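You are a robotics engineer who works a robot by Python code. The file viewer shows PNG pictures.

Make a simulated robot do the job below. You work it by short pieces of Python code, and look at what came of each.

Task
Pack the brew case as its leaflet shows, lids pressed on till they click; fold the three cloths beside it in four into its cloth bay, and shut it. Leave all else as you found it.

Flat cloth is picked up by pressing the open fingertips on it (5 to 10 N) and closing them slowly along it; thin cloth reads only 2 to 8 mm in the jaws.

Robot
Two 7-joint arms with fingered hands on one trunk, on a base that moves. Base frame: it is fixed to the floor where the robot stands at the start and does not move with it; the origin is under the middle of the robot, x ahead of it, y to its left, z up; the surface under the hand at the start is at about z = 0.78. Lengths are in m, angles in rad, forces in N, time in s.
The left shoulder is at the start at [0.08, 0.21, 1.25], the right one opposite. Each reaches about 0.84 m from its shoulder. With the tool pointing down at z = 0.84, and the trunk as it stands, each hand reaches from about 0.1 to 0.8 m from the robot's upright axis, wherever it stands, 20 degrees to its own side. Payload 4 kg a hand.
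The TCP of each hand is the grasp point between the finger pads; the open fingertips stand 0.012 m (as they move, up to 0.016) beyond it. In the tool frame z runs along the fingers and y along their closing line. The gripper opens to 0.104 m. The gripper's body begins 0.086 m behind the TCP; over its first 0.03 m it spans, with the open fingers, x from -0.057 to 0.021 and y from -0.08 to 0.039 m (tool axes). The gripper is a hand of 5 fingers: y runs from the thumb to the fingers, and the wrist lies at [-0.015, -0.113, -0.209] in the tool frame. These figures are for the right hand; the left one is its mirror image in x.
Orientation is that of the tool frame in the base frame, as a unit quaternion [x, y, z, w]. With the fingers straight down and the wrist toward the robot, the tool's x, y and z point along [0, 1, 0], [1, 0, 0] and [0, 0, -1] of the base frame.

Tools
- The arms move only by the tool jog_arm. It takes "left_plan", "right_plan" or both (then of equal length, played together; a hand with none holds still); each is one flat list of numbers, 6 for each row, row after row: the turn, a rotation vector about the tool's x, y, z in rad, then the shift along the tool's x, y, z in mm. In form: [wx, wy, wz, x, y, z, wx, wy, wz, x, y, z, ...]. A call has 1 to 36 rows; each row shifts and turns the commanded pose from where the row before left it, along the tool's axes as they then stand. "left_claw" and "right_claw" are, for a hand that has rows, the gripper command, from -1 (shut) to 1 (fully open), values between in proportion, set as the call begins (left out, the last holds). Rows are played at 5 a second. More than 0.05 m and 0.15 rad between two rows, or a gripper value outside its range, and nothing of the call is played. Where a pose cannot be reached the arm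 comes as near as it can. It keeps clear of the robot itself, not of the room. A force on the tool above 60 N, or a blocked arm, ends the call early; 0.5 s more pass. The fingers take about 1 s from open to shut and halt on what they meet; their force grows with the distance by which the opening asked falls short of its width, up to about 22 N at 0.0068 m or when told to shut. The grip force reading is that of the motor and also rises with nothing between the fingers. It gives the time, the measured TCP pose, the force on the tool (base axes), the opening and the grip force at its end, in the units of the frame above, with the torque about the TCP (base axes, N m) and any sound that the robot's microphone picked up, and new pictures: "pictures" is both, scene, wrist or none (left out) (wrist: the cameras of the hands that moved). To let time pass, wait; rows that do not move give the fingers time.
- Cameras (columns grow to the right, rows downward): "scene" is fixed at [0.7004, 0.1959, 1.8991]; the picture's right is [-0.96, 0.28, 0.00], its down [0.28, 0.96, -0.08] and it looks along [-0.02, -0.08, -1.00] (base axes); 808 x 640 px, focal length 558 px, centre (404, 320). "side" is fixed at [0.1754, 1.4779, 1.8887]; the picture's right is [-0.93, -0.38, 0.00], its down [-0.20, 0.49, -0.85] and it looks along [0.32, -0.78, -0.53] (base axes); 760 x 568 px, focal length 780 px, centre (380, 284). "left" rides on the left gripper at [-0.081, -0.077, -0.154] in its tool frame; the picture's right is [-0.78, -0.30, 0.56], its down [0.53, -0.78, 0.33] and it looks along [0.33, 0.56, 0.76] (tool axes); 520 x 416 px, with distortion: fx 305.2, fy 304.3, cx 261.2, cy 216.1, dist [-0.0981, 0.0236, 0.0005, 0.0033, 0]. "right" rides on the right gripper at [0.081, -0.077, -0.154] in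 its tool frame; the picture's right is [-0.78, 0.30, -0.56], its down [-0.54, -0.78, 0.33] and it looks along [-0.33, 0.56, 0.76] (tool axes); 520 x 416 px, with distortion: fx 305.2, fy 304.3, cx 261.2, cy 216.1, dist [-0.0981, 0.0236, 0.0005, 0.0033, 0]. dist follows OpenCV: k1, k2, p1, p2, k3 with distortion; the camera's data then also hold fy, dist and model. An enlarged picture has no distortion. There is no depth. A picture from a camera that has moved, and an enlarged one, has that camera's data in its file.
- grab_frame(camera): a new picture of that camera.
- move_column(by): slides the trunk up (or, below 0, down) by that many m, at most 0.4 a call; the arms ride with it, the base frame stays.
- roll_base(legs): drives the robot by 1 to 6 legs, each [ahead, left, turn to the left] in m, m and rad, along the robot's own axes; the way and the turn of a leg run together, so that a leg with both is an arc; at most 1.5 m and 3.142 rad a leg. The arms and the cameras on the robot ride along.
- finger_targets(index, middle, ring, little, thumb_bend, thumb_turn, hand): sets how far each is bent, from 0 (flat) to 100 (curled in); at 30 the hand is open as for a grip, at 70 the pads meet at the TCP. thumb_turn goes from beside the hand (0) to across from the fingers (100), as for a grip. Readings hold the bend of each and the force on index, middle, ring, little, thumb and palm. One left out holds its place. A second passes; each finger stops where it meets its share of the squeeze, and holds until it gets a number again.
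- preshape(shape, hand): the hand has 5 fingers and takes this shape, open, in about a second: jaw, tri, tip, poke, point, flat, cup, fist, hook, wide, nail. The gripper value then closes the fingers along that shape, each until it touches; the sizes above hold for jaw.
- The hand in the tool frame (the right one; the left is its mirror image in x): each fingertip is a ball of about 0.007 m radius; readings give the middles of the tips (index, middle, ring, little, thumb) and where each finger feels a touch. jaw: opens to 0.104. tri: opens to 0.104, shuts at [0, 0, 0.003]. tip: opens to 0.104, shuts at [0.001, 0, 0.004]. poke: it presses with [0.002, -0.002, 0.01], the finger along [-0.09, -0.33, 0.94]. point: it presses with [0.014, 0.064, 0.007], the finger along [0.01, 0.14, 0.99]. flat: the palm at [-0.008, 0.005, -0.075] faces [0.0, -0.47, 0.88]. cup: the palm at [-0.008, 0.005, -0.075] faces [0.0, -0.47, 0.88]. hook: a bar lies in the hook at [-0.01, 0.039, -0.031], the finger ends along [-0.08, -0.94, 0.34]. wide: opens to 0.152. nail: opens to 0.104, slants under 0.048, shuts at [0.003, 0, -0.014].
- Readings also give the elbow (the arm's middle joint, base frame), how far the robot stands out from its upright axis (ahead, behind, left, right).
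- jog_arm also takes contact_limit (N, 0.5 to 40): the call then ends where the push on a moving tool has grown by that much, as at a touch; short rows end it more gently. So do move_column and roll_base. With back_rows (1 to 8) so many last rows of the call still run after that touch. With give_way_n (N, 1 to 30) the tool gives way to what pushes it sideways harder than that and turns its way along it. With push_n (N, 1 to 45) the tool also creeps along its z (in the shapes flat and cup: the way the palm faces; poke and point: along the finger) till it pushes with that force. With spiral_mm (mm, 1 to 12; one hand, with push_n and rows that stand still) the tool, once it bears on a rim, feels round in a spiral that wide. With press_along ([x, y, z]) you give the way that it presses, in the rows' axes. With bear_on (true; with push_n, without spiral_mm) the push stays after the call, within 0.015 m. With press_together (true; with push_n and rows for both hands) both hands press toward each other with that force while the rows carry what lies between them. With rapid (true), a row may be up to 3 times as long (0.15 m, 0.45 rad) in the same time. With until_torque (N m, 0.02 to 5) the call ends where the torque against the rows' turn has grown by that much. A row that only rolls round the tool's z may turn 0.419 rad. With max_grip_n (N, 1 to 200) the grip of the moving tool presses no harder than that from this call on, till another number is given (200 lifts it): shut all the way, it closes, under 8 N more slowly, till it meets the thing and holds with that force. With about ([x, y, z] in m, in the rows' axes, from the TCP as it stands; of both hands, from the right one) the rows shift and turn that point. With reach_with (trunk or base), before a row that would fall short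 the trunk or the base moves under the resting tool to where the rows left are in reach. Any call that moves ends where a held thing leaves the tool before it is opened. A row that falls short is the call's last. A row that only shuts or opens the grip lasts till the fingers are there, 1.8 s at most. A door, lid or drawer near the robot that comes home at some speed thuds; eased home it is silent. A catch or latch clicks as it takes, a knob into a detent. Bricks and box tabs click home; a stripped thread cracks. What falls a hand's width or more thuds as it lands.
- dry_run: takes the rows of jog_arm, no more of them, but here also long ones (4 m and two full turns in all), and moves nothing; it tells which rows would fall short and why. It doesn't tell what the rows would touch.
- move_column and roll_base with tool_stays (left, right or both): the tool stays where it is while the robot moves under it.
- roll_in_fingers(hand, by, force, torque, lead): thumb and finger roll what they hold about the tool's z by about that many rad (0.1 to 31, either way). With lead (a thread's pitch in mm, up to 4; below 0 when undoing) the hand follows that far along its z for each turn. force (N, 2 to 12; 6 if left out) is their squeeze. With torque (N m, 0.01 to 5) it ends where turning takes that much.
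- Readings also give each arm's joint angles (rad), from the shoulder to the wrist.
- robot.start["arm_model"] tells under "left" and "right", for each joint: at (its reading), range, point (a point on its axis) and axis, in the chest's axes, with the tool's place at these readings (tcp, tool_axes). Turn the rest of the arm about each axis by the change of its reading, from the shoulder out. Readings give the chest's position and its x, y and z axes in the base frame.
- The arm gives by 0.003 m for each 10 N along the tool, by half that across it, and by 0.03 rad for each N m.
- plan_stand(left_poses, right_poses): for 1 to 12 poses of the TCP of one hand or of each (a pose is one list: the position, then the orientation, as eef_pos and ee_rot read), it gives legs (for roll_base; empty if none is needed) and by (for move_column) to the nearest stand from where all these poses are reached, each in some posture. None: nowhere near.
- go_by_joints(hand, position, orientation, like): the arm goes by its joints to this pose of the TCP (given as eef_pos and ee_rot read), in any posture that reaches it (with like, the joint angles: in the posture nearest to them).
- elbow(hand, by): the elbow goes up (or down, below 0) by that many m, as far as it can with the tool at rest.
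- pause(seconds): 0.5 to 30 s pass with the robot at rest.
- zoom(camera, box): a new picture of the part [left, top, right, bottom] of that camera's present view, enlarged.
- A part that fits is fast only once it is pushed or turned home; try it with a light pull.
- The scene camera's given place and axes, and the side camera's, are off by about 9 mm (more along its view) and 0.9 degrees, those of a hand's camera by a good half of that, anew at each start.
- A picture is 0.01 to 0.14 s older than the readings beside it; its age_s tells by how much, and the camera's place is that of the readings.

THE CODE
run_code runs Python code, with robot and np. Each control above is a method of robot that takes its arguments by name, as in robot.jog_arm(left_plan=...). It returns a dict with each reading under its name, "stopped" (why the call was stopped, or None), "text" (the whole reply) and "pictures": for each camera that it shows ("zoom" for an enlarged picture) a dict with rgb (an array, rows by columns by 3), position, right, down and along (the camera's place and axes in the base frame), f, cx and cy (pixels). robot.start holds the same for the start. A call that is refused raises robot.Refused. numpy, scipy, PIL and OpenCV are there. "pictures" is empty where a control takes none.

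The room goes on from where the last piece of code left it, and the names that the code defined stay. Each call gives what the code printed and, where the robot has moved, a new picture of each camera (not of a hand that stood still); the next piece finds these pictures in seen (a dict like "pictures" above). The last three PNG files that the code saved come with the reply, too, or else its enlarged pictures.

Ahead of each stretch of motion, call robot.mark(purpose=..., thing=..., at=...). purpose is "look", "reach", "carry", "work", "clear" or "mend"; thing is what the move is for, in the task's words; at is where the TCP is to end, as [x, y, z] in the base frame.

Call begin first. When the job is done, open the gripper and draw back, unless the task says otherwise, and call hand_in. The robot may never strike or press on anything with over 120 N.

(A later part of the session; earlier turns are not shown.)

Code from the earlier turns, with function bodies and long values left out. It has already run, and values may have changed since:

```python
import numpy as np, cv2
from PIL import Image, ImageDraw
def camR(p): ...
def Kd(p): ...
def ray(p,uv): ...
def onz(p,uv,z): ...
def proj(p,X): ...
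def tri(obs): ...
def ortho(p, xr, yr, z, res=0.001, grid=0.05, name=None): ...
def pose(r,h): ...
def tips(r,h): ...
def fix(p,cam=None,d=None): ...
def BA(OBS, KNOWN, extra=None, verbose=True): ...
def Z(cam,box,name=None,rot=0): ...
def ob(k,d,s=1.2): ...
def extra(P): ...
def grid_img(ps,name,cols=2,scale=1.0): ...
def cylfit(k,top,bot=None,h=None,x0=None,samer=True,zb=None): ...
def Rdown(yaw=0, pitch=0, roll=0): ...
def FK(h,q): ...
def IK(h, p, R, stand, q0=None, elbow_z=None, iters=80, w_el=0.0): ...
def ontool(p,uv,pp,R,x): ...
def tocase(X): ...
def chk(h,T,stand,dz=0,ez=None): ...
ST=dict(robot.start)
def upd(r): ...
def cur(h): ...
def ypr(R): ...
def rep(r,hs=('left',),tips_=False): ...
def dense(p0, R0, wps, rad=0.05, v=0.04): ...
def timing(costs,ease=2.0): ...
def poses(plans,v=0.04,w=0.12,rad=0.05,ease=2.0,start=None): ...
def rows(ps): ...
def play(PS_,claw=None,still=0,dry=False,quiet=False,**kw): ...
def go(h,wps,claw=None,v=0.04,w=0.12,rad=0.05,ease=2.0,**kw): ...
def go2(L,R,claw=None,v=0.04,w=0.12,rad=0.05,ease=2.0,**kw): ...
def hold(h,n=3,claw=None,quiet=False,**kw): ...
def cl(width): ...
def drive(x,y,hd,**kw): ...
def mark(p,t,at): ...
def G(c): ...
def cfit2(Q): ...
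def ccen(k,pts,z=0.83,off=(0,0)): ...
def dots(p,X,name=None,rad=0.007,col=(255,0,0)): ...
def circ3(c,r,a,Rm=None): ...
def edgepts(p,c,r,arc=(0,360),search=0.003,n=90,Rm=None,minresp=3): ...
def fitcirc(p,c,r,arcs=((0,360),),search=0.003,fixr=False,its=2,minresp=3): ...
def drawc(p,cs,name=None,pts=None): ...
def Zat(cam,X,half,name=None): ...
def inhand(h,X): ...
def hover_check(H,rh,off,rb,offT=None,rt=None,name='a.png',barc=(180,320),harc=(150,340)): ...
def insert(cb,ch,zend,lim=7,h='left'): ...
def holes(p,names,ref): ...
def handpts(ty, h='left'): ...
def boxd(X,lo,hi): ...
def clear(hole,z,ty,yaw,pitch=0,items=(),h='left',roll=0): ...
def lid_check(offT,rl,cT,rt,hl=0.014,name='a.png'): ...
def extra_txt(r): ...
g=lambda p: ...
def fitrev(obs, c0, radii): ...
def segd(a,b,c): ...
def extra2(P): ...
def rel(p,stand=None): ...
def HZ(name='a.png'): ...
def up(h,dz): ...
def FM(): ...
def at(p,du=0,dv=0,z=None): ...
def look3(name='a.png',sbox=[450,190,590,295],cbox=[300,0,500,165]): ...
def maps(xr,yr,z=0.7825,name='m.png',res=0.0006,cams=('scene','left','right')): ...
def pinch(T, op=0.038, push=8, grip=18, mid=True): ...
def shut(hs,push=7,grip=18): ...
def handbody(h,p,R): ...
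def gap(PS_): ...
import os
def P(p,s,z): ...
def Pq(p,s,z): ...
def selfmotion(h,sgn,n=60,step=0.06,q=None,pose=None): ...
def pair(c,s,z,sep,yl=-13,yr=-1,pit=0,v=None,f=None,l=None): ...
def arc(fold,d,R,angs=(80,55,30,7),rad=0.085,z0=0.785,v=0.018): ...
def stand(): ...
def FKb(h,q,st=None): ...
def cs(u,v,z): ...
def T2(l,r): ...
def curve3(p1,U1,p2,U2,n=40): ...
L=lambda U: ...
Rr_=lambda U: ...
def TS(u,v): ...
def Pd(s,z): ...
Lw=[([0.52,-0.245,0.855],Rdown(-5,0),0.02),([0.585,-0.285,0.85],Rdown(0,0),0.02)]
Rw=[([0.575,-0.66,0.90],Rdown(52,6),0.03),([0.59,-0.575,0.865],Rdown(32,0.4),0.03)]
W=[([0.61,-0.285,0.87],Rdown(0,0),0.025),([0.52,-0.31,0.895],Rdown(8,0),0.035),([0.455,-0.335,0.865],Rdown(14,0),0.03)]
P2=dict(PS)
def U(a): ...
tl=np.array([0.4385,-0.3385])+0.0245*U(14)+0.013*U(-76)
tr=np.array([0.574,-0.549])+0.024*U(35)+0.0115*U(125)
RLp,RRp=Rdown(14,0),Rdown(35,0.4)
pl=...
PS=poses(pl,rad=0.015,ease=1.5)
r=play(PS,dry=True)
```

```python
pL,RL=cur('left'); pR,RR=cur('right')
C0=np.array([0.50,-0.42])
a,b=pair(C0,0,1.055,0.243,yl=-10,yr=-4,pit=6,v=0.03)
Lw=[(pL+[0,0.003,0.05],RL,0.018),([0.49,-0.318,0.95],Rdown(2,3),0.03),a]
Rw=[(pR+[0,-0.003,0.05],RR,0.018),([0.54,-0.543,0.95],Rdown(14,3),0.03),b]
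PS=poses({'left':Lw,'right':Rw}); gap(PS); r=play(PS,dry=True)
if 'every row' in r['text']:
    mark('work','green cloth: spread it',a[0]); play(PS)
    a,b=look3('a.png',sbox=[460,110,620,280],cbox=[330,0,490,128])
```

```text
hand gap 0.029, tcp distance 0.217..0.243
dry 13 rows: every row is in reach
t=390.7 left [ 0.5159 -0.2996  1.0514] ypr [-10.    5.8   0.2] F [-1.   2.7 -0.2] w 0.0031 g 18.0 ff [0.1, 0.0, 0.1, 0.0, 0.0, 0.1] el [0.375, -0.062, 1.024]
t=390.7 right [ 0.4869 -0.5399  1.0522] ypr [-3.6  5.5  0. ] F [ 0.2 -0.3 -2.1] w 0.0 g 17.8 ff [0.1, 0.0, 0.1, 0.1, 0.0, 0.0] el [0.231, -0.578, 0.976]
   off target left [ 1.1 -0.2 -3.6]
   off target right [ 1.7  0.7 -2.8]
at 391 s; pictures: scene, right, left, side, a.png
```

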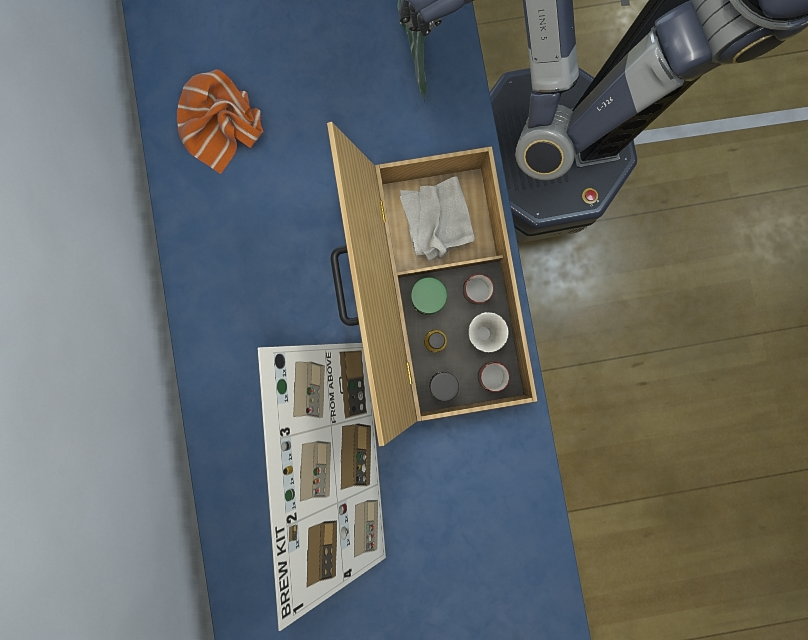

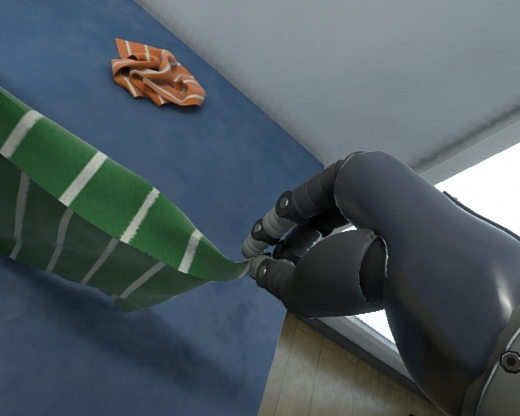

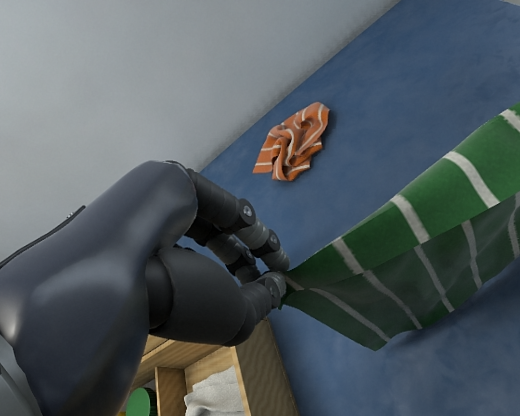

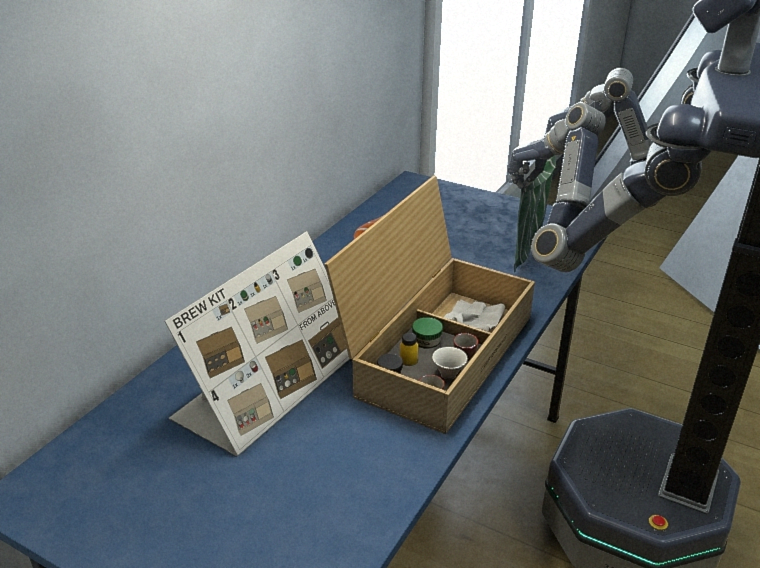

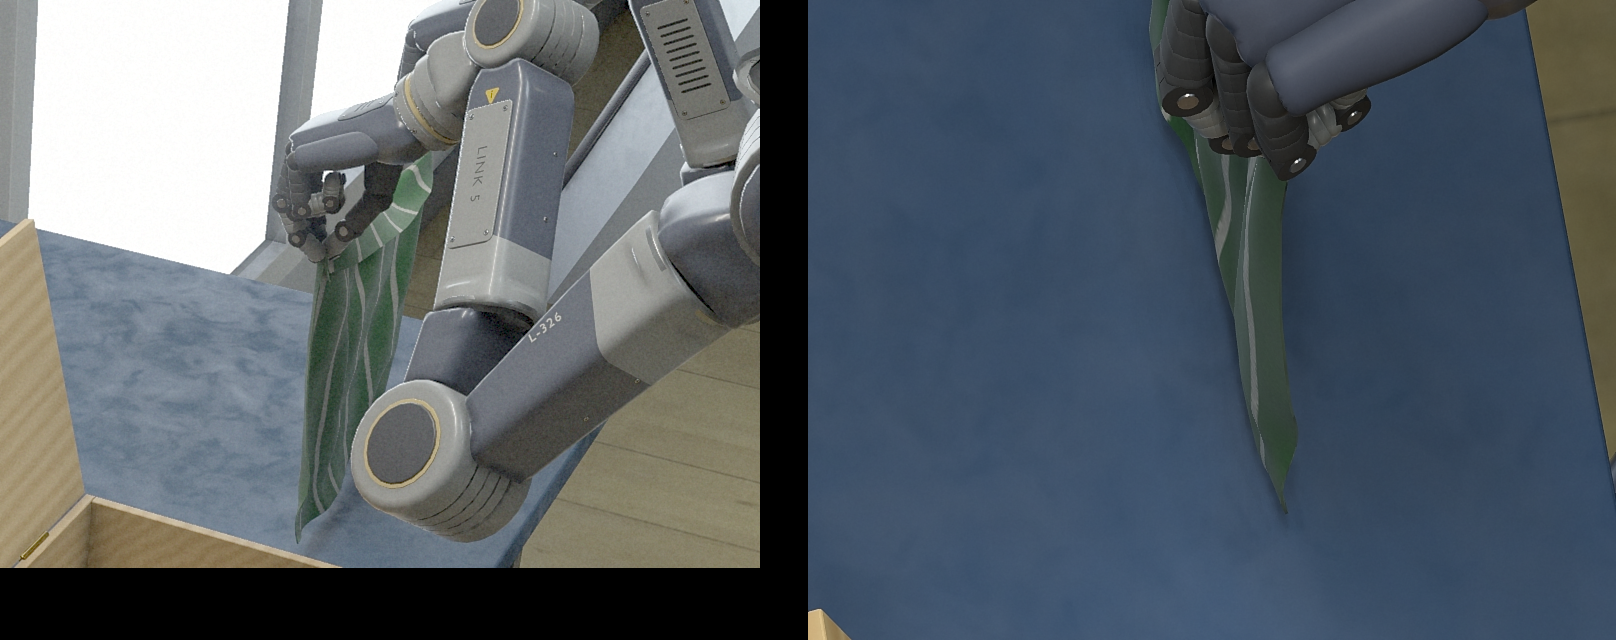

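```python
c=Z('left',[240,200,420,344]); d=Z('right',[140,190,320,334]); grid_img([c,d],'a.png',scale=1.5)
L_=G('left'); R_=G('right')
print('hem left',tri([(fix(L_),(378,350)),(fix(a),(298,543)),(fix(b),(1286-808,513))]))
for z in (0.783,0.80,0.82): print(z,onz(fix(R_),(125,312),z))
rep(ST,('left','right'),True)
```

```text
hem left (array([ 0.5091, -0.2783,  0.805 ]), [0.5459364332303355, 2.2482847946528866, 5.519654962497963])
0.783 [ 0.4979 -0.5129  0.783 ]
0.8 [ 0.4938 -0.5104  0.8   ]
0.82 [ 0.489  -0.5075  0.82  ]
  * left_mean force [-0.91, 1.6, 6.64]
  * right_mean force [0.32, -1.57, 5.88]
t=390.7 left [ 0.5159 -0.2996  1.0514] ypr [-10.    5.8   0.2] F [-1.   2.7 -0.2] w 0.0031 g 18.0 ff [0.1, 0.0, 0.1, 0.0, 0.0, 0.1] el [0.375, -0.062, 1.024]
   tips [[-0.0088, 0.0077, 0.0035], [0.0103, 0.0033, 0.0025], [0.0245, -0.0037, -0.065], [0.0373, -0.0054, -0.0712], [-0.0019, -0.0035, 0.0014]] bend [70.0, 72.0, 100.0, 100.0, 69.0, 100.0] q [0.152, 0.759, -0.909, 2.075, 0.113, -1.974, 0.801]
t=390.7 right [ 0.4869 -0.5399  1.0522] ypr [-3.6  5.5  0. ] F [ 0.2 -0.3 -2.1] w 0.0 g 17.8 ff [0.1, 0.0, 0.1, 0.1, 0.0, 0.0] el [0.231, -0.578, 0.976]
   tips [[0.0101, 0.0106, 0.0052], [-0.0088, -0.0007, -0.0005], [-0.0252, -0.0041, -0.0666], [-0.0375, -0.0053, -0.0703], [0.0014, 0.0006, 0.0008]] bend [65.0, 73.0, 100.0, 100.0, 73.0, 100.0] q [0.464, 0.489, -0.428, 2.248, 0.246, -1.927, 0.126]
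at 394 s; pictures: a.png
```

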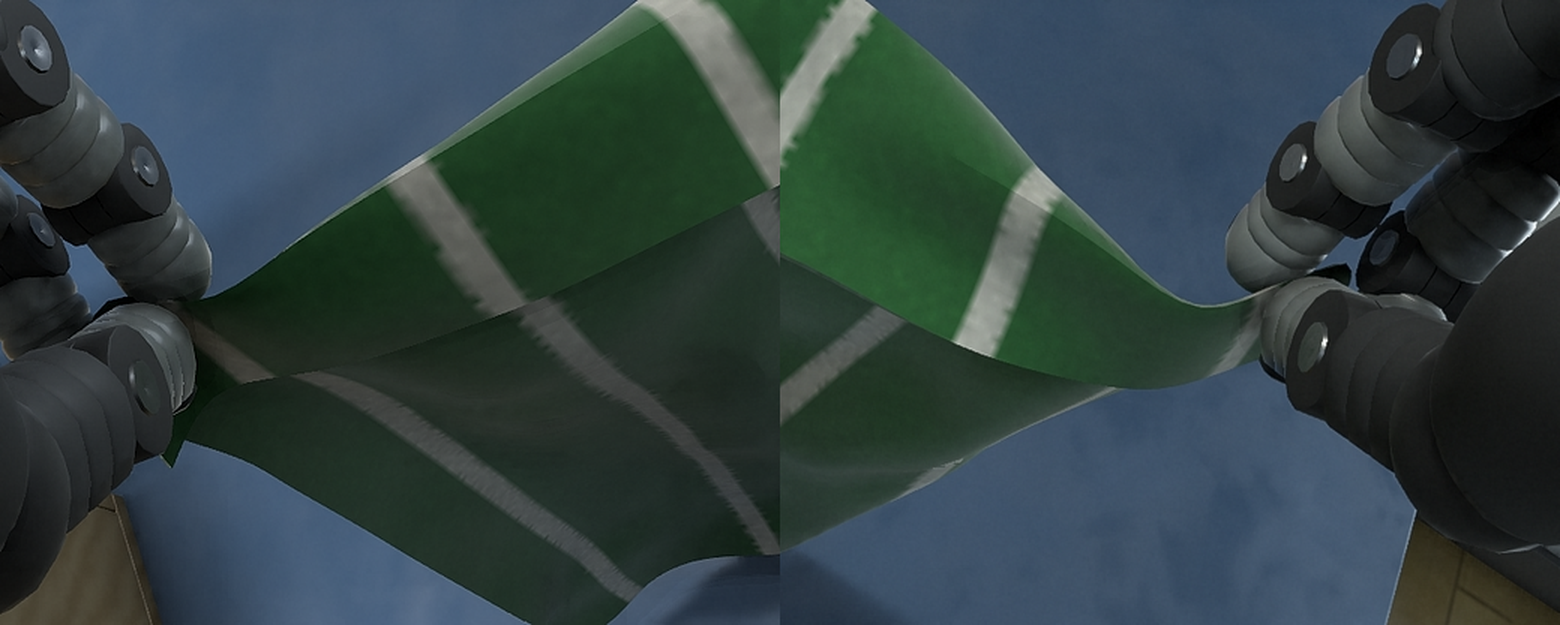

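```python
sep=0.254
prof=[(0.012,1.05,6),(0.04,1.028,5),(0.07,1.012,4),(0.19,0.895,0),(0.205,0.883,0)]
W=[pair(C0,s,z,sep,yl=-10,yr=-4,pit=p,v=(0.012 if i==0 else 0.022)) for i,(s,z,p) in enumerate(prof)]
Lw=[w[0] for w in W]; Rw=[w[1] for w in W]
PS=poses({'left':Lw,'right':Rw},rad=0.02); gap(PS); r=play(PS,dry=True)
if 'every row' in r['text']:
    mark('work','green cloth: first fold',Lw[-1][0]); play(PS)
    maps((0.46,0.78),(-0.64,-0.22),res=0.0008)
```

```text
hand gap 0.033, tcp distance 0.242..0.254
dry 15 rows: every row is in reach
t=397.1 left [ 0.7177 -0.32    0.8823] ypr [-10.1  -0.2   0.1] F [-2.8 -0.3 -1. ] w 0.0031 g 18.2 ff [0.0, 0.0, 0.0, 0.0, 0.0, 0.1] el [0.396, -0.076, 1.043]
t=397.1 right [ 0.6877 -0.5717  0.8836] ypr [-4.1 -0.2 -0. ] F [-2.1  0.6 -0.2] w 0.0 g 18.0 ff [0.0, 0.1, 0.1, 0.1, 0.1, 0.1] el [0.284, -0.584, 1.004]
   off target left [-1.2 -1.1 -0.7]
at 397 s; pictures: scene, right, left, side, m.png
```

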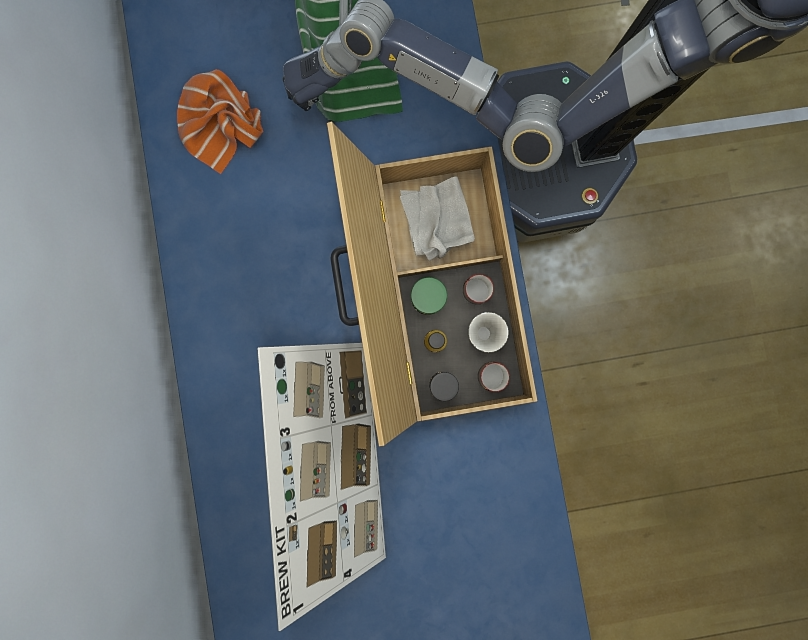

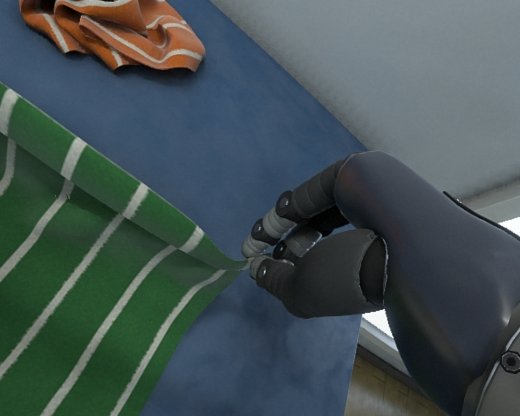

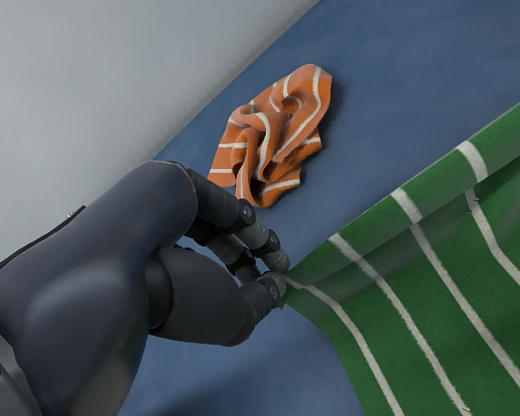

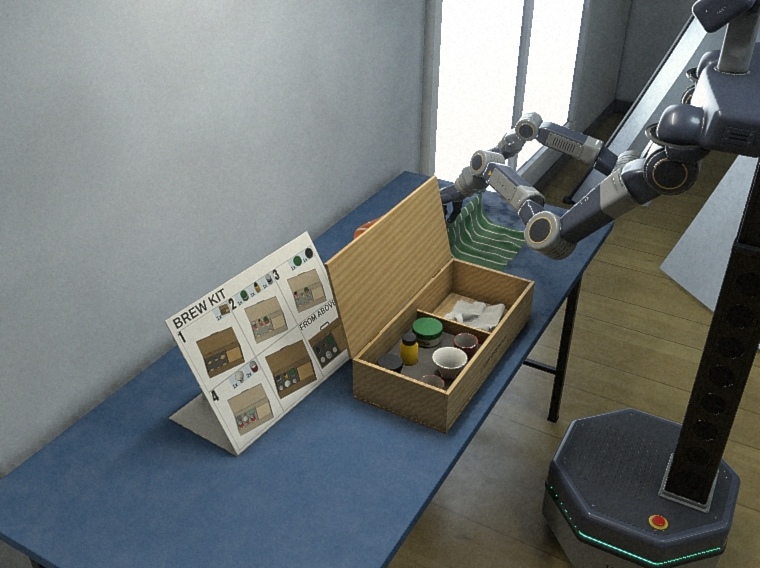

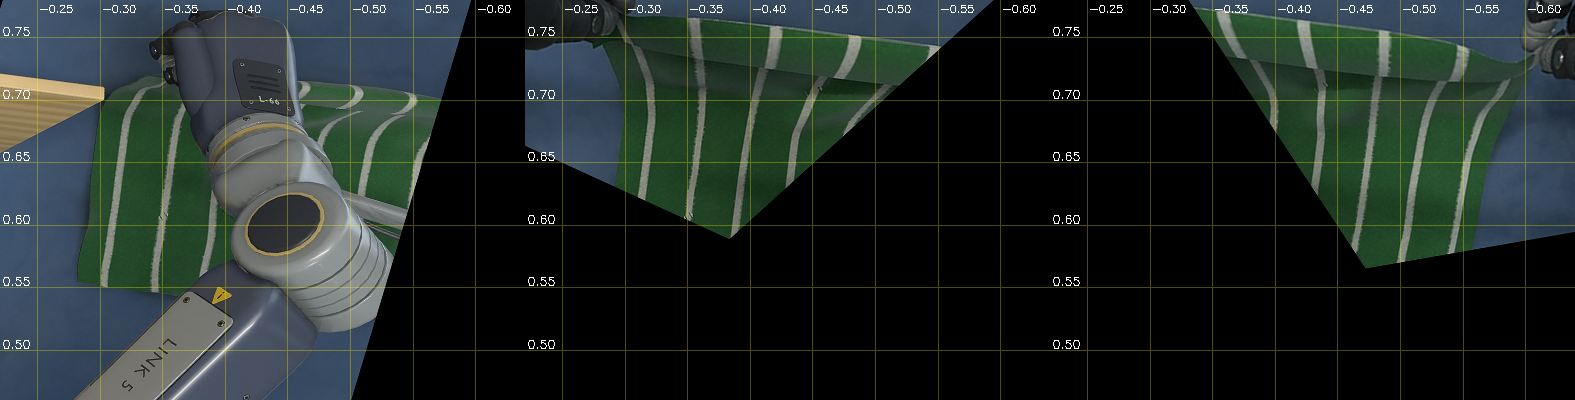

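```python
a=Z('side',[435,185,545,275]); b=Z('left',[430,160,520,232]); grid_img([g(a),b],'a.png',scale=1.2)
ortho(fix(a),(0.46,0.74),(-0.64,-0.24),0.783,0.0006,0.05,'b.png')
```

```text
at 397 s; pictures: a.png, b.png
```

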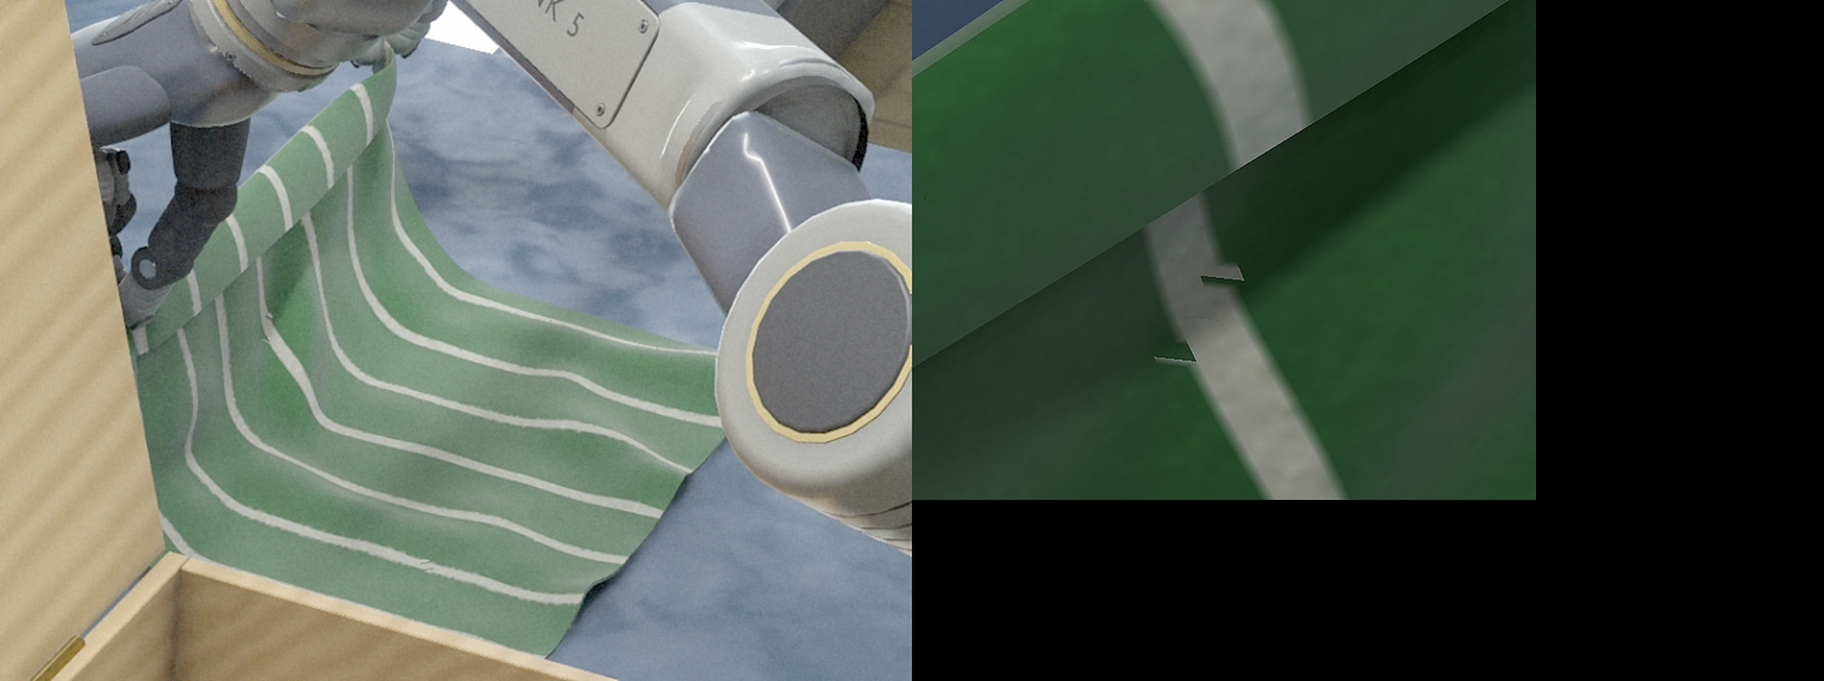

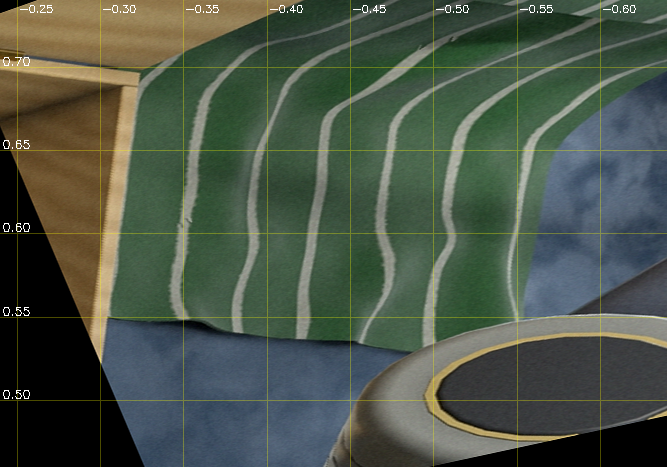

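```python
sf=0.180; rad=0.100
def ap(a,pit,sep=0.255,v=0.018): return pair(C0,sf-0.003-rad*np.cos(np.radians(a)),0.785+0.008+rad*np.sin(np.radians(a)),sep,yl=-10,yr=-4,pit=pit,v=v)
W=[ap(88,-3),ap(65,-10),ap(42,-18),ap(22,-24,0.257)]
Lw=[w[0] for w in W]; Rw=[w[1] for w in W]
PS=poses({'left':Lw,'right':Rw},rad=0.02); gap(PS); r=play(PS,dry=True)
if 'every row' in r['text']:
    mark('work','green cloth: first fold',Lw[-1][0]); play(PS)
    a,b=look3('a.png',sbox=[445,190,555,275],cbox=[300,0,440,125])
```

```text
hand gap 0.038, tcp distance 0.253..0.257
dry 11 rows: every row is in reach
t=400.1 left [ 0.6004 -0.3033  0.8303] ypr [-10.1 -23.8  -0.4] F [-0.7 -1.7 -0.2] w 0.0031 g 17.4 ff [0.0, 0.1, 0.1, 0.1, 0.1, 0.0] el [0.372, -0.072, 1.02]
t=400.1 right [ 0.5688 -0.5582  0.8296] ypr [ -4.1 -23.7   0.1] F [ 1.1  3.  -0.7] w 0.0 g 17.7 ff [0.0, 0.0, 0.1, 0.0, 0.0, 0.0] el [0.256, -0.58, 0.986]
at 400 s; pictures: scene, right, left, side, a.png
```

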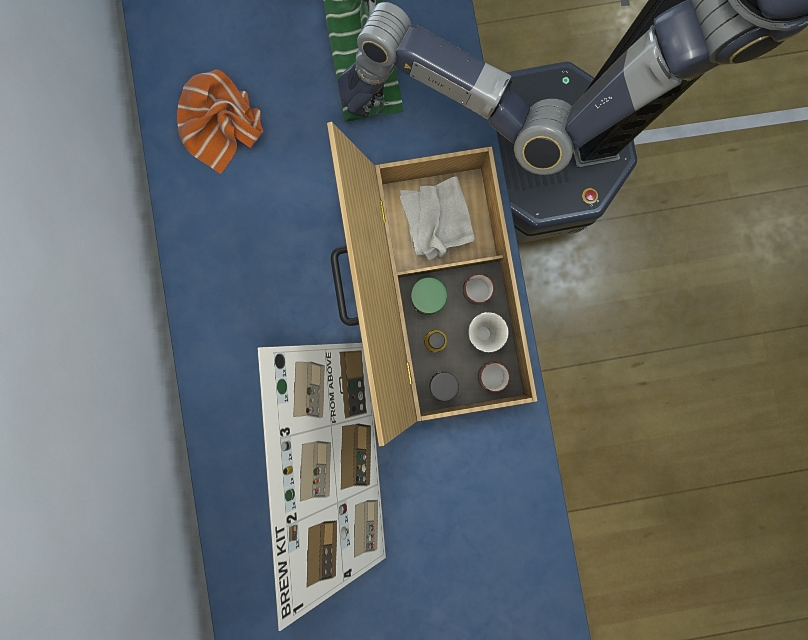

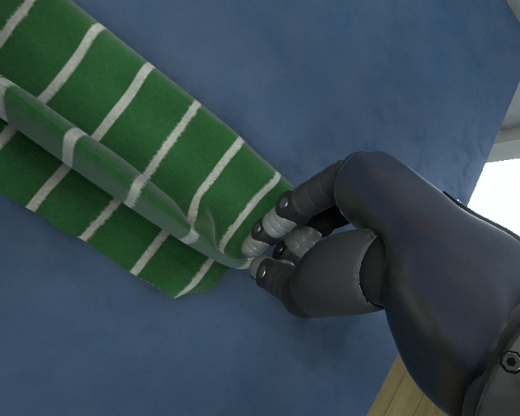

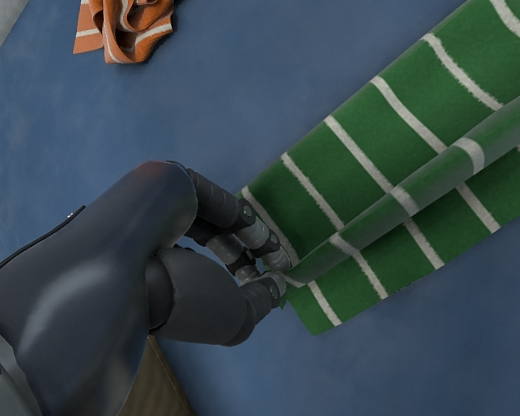

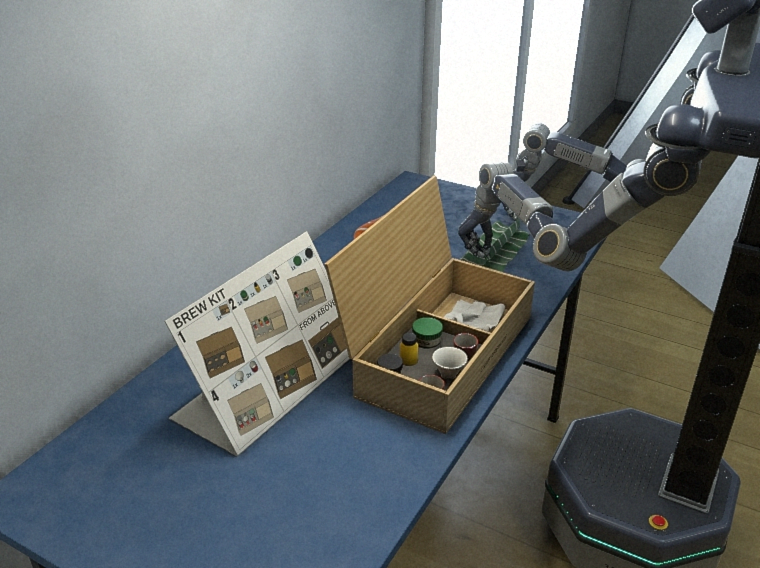

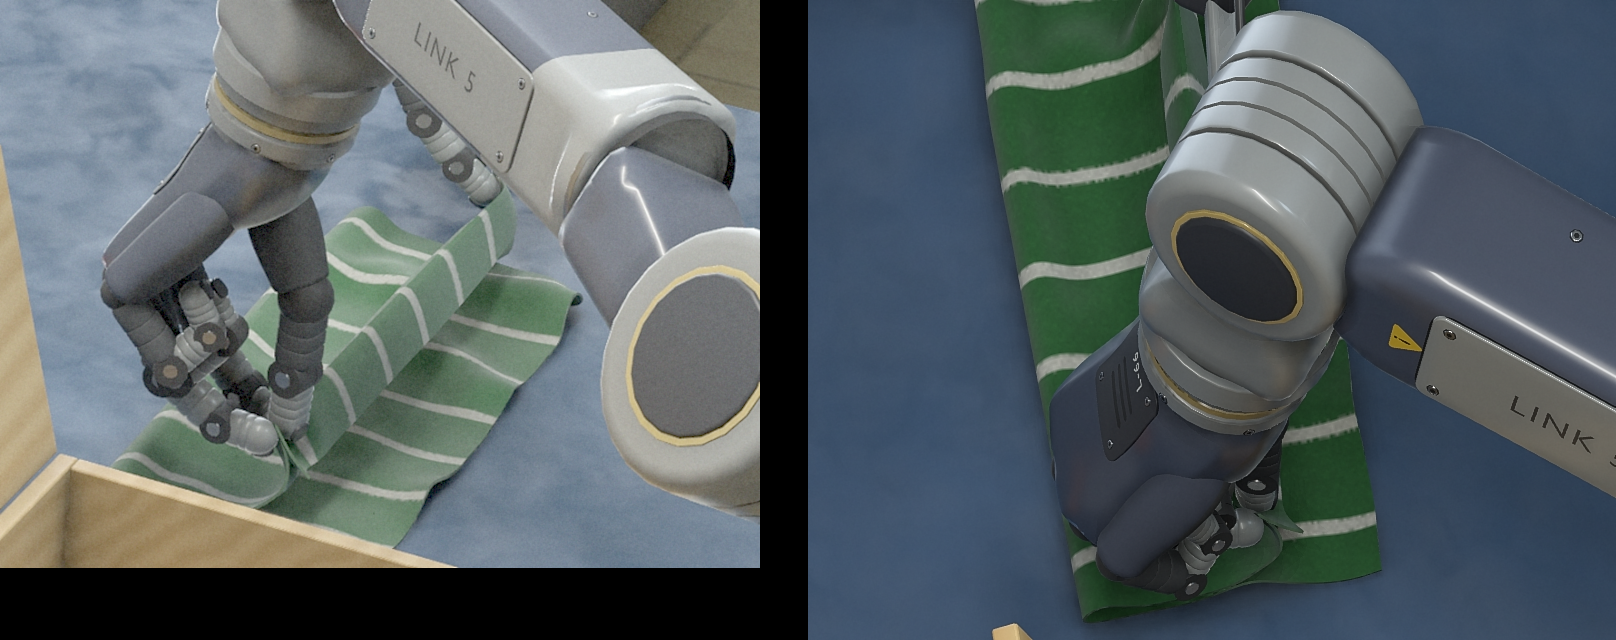

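```python
maps((0.48,0.74),(-0.62,-0.24),res=0.0007,z=0.785)
c=Z('right',[120,170,330,338]); d=Z('left',[220,170,430,338]); grid_img([c,d],'b.png',scale=1.5)
```

```text
at 400 s; pictures: m.png, b.png
```

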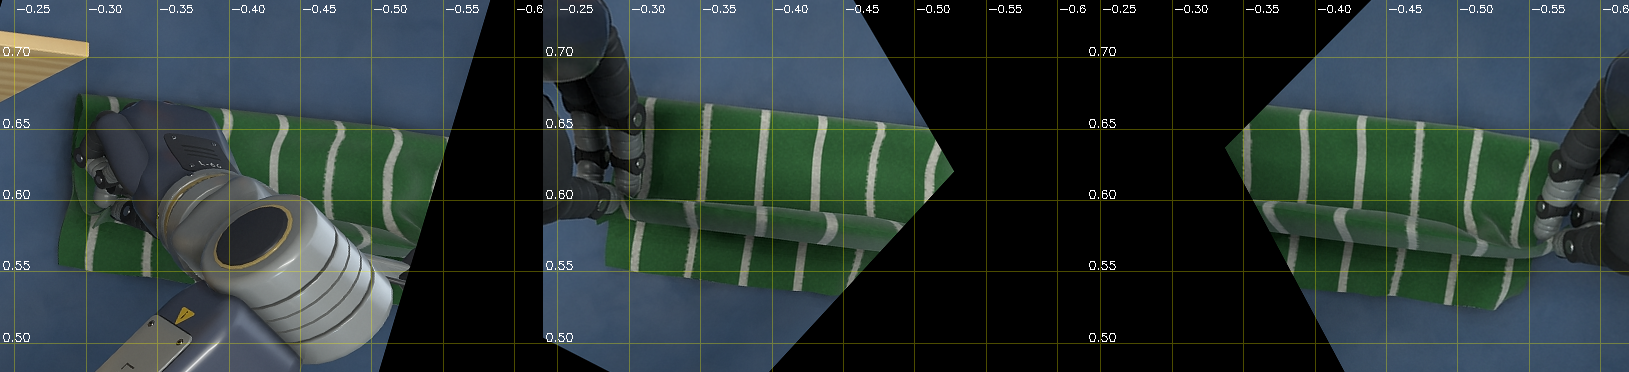

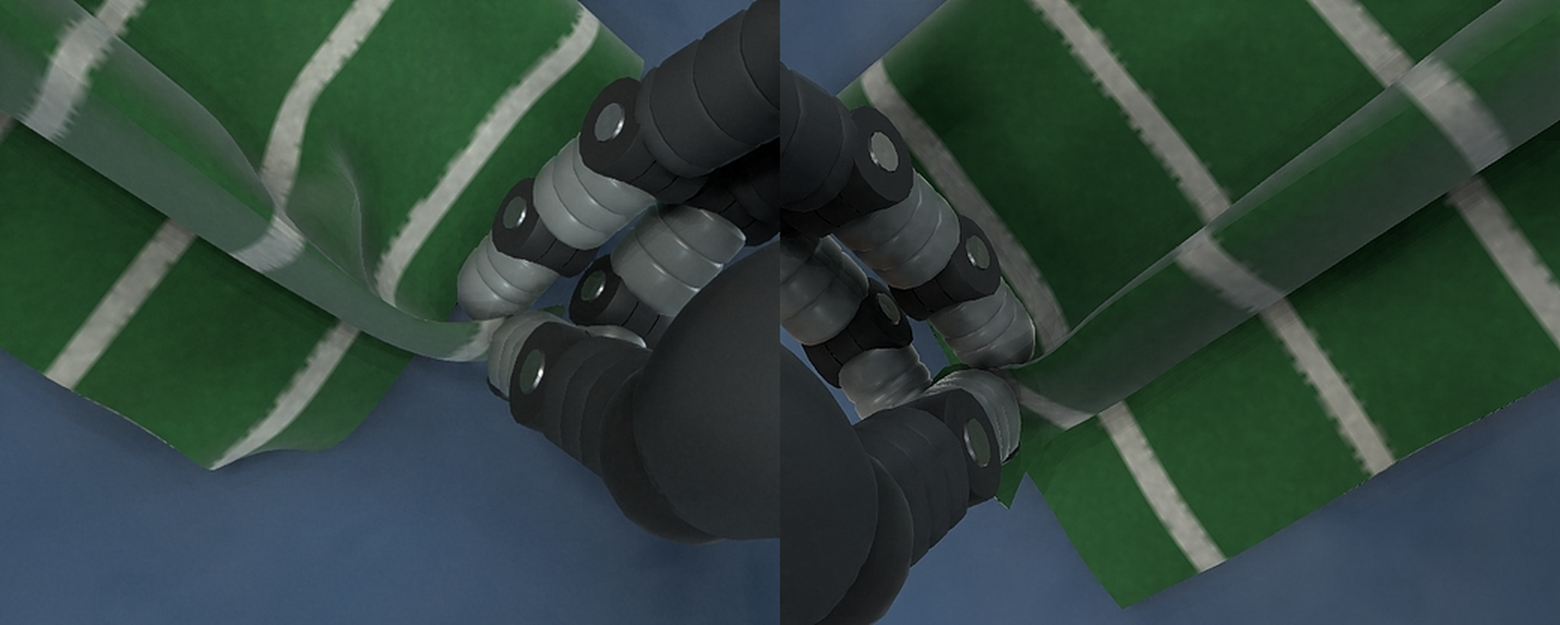

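```python
def aq(a,r,pit,sep=0.255,v=0.022): return pair(C0,sf-r*np.cos(np.radians(a)),0.783+r*np.sin(np.radians(a)),sep,yl=-10,yr=-4,pit=pit,v=v)
W=[aq(55,0.095,-15),aq(95,0.10,-5),aq(125,0.10,2),aq(142,0.098,5)]
W2=[aq(115,0.092,0),aq(85,0.092,-6,v=0.018),aq(60,0.093,-14,v=0.018),aq(38,0.095,-22,v=0.016),aq(24,0.098,-26,0.257,v=0.014)]
PS=poses({'left':[w[0] for w in W],'right':[w[1] for w in W]},rad=0.02); gap(PS); r=play(PS,dry=True)
if 'every row' in r['text']:
    mark('mend','green cloth: even out the first fold',W2[-1][0][0]); play(PS,quiet=True)
    a=Z('side',[435,185,545,275]); 
    PS=poses({'left':[w[0] for w in W2],'right':[w[1] for w in W2]},rad=0.02); play(PS)
    b=Z('side',[435,185,545,275]); grid_img([g(a),g(b)],'a.png')
    maps((0.48,0.74),(-0.62,-0.24),res=0.0007,z=0.785)
```

```text
hand gap 0.039, tcp distance 0.255..0.257
dry 11 rows: every row is in reach
t=405.9 left [ 0.6054 -0.3035  0.8219] ypr [ -9.5 -25.8   0.3] F [ 1.2 -1.1 -1.9] w 0.0031 g 17.4 ff [0.0, 0.0, 0.1, 0.0, 0.1, 0.1] el [0.379, -0.08, 1.026]
t=405.9 right [ 0.5746 -0.5576  0.822 ] ypr [ -4.1 -25.8   0.3] F [0.5 1.1 0.2] w 0.0 g 18.2 ff [0.0, 0.1, 0.0, 0.0, 0.0, 0.0] el [0.266, -0.58, 0.992]
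at 406 s; pictures: scene, right, left, side, a.png, m.png
```

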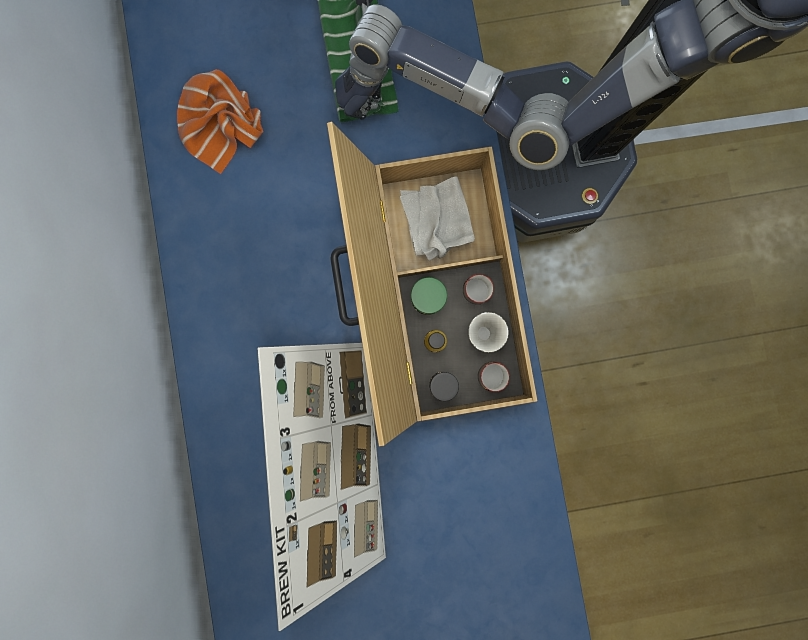

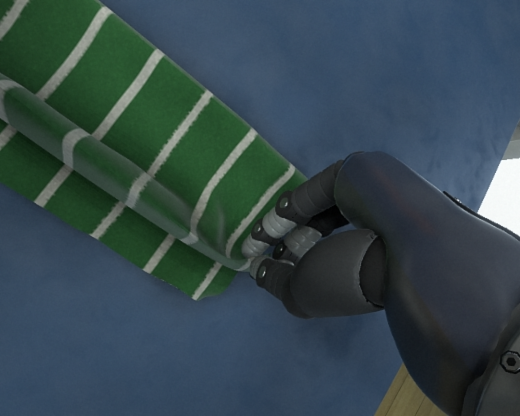

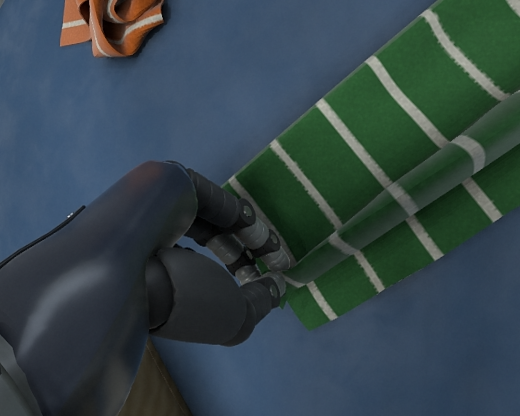

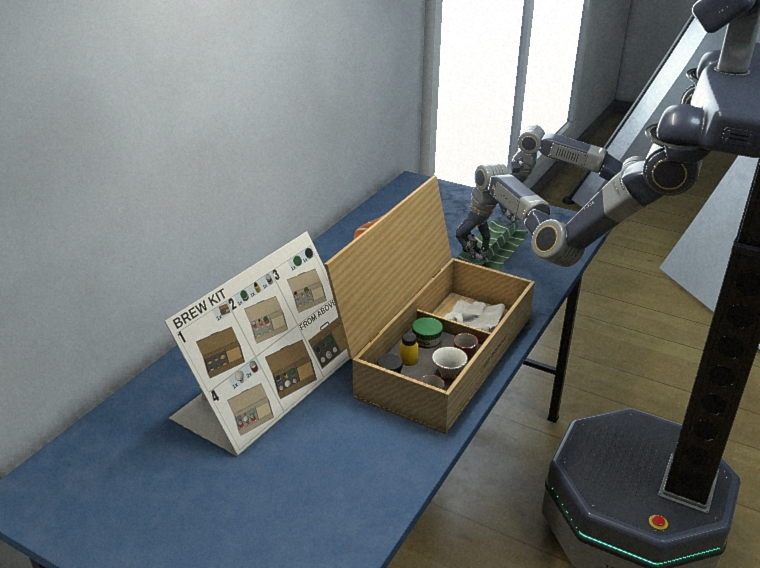

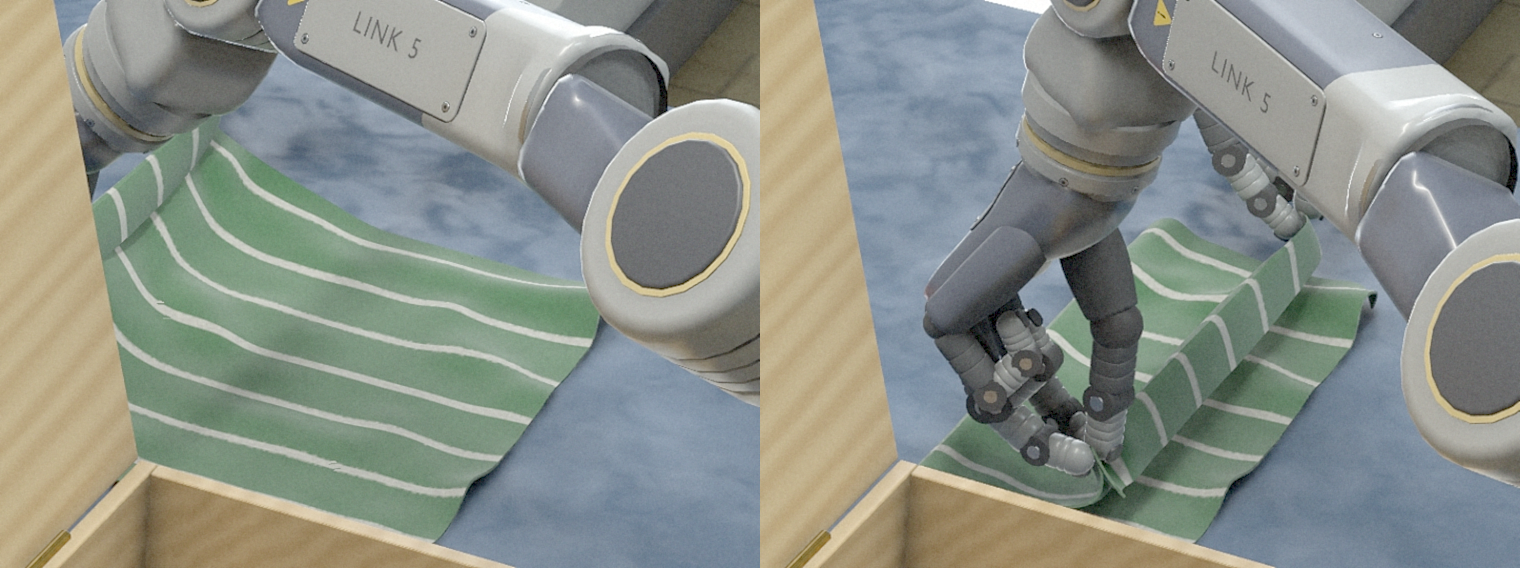

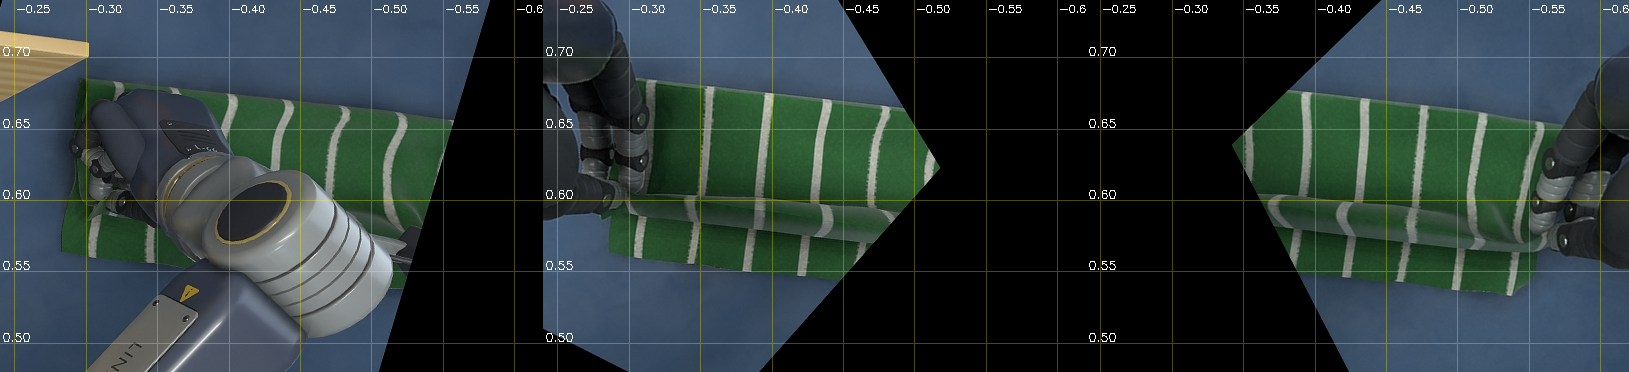

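```python
sf=0.190
W=[aq(50,0.095,-15),aq(95,0.092,-5),aq(125,0.088,0),aq(145,0.084,0)]
W2=[aq(120,0.080,0),aq(88,0.080,-3,v=0.016),aq(60,0.080,-8,v=0.016),aq(42,0.080,-12,v=0.014),aq(30,0.081,-15,0.257,v=0.012)]
PS=poses({'left':[w[0] for w in W],'right':[w[1] for w in W]},rad=0.02); gap(PS); r=play(PS,dry=True)
if 'every row' in r['text']:
    mark('mend','green cloth: even out the first fold',W2[-1][0][0]); play(PS,quiet=True)
    a=Z('side',[435,185,545,275]); s1=Z('scene',[280,0,420,125])
    PS=poses({'left':[w[0] for w in W2],'right':[w[1] for w in W2]},rad=0.02); play(PS)
    b=Z('side',[435,185,545,275]); grid_img([g(a),g(b)],'a.png')
    maps((0.48,0.74),(-0.62,-0.24),res=0.0007,z=0.785)
```

```text
hand gap 0.037, tcp distance 0.255..0.256
dry 11 rows: every row is in reach
t=411.3 left [ 0.6346 -0.3071  0.8238] ypr [ -9.9 -15.    0.2] F [ 0.  -2.4  1.7] w 0.0018 g 17.9 ff [0.0, 0.0, 0.0, 0.1, 0.1, 0.0] el [0.369, -0.072, 1.018]
t=411.3 right [ 0.6031 -0.5617  0.8221] ypr [ -4.2 -15.1   0.1] F [0.8 2.  1.1] w 0.0 g 18.4 ff [0.0, 0.0, 0.1, 0.0, 0.0, 0.0] el [0.252, -0.577, 0.984]
at 411 s; pictures: scene, right, left, side, a.png, m.png
```

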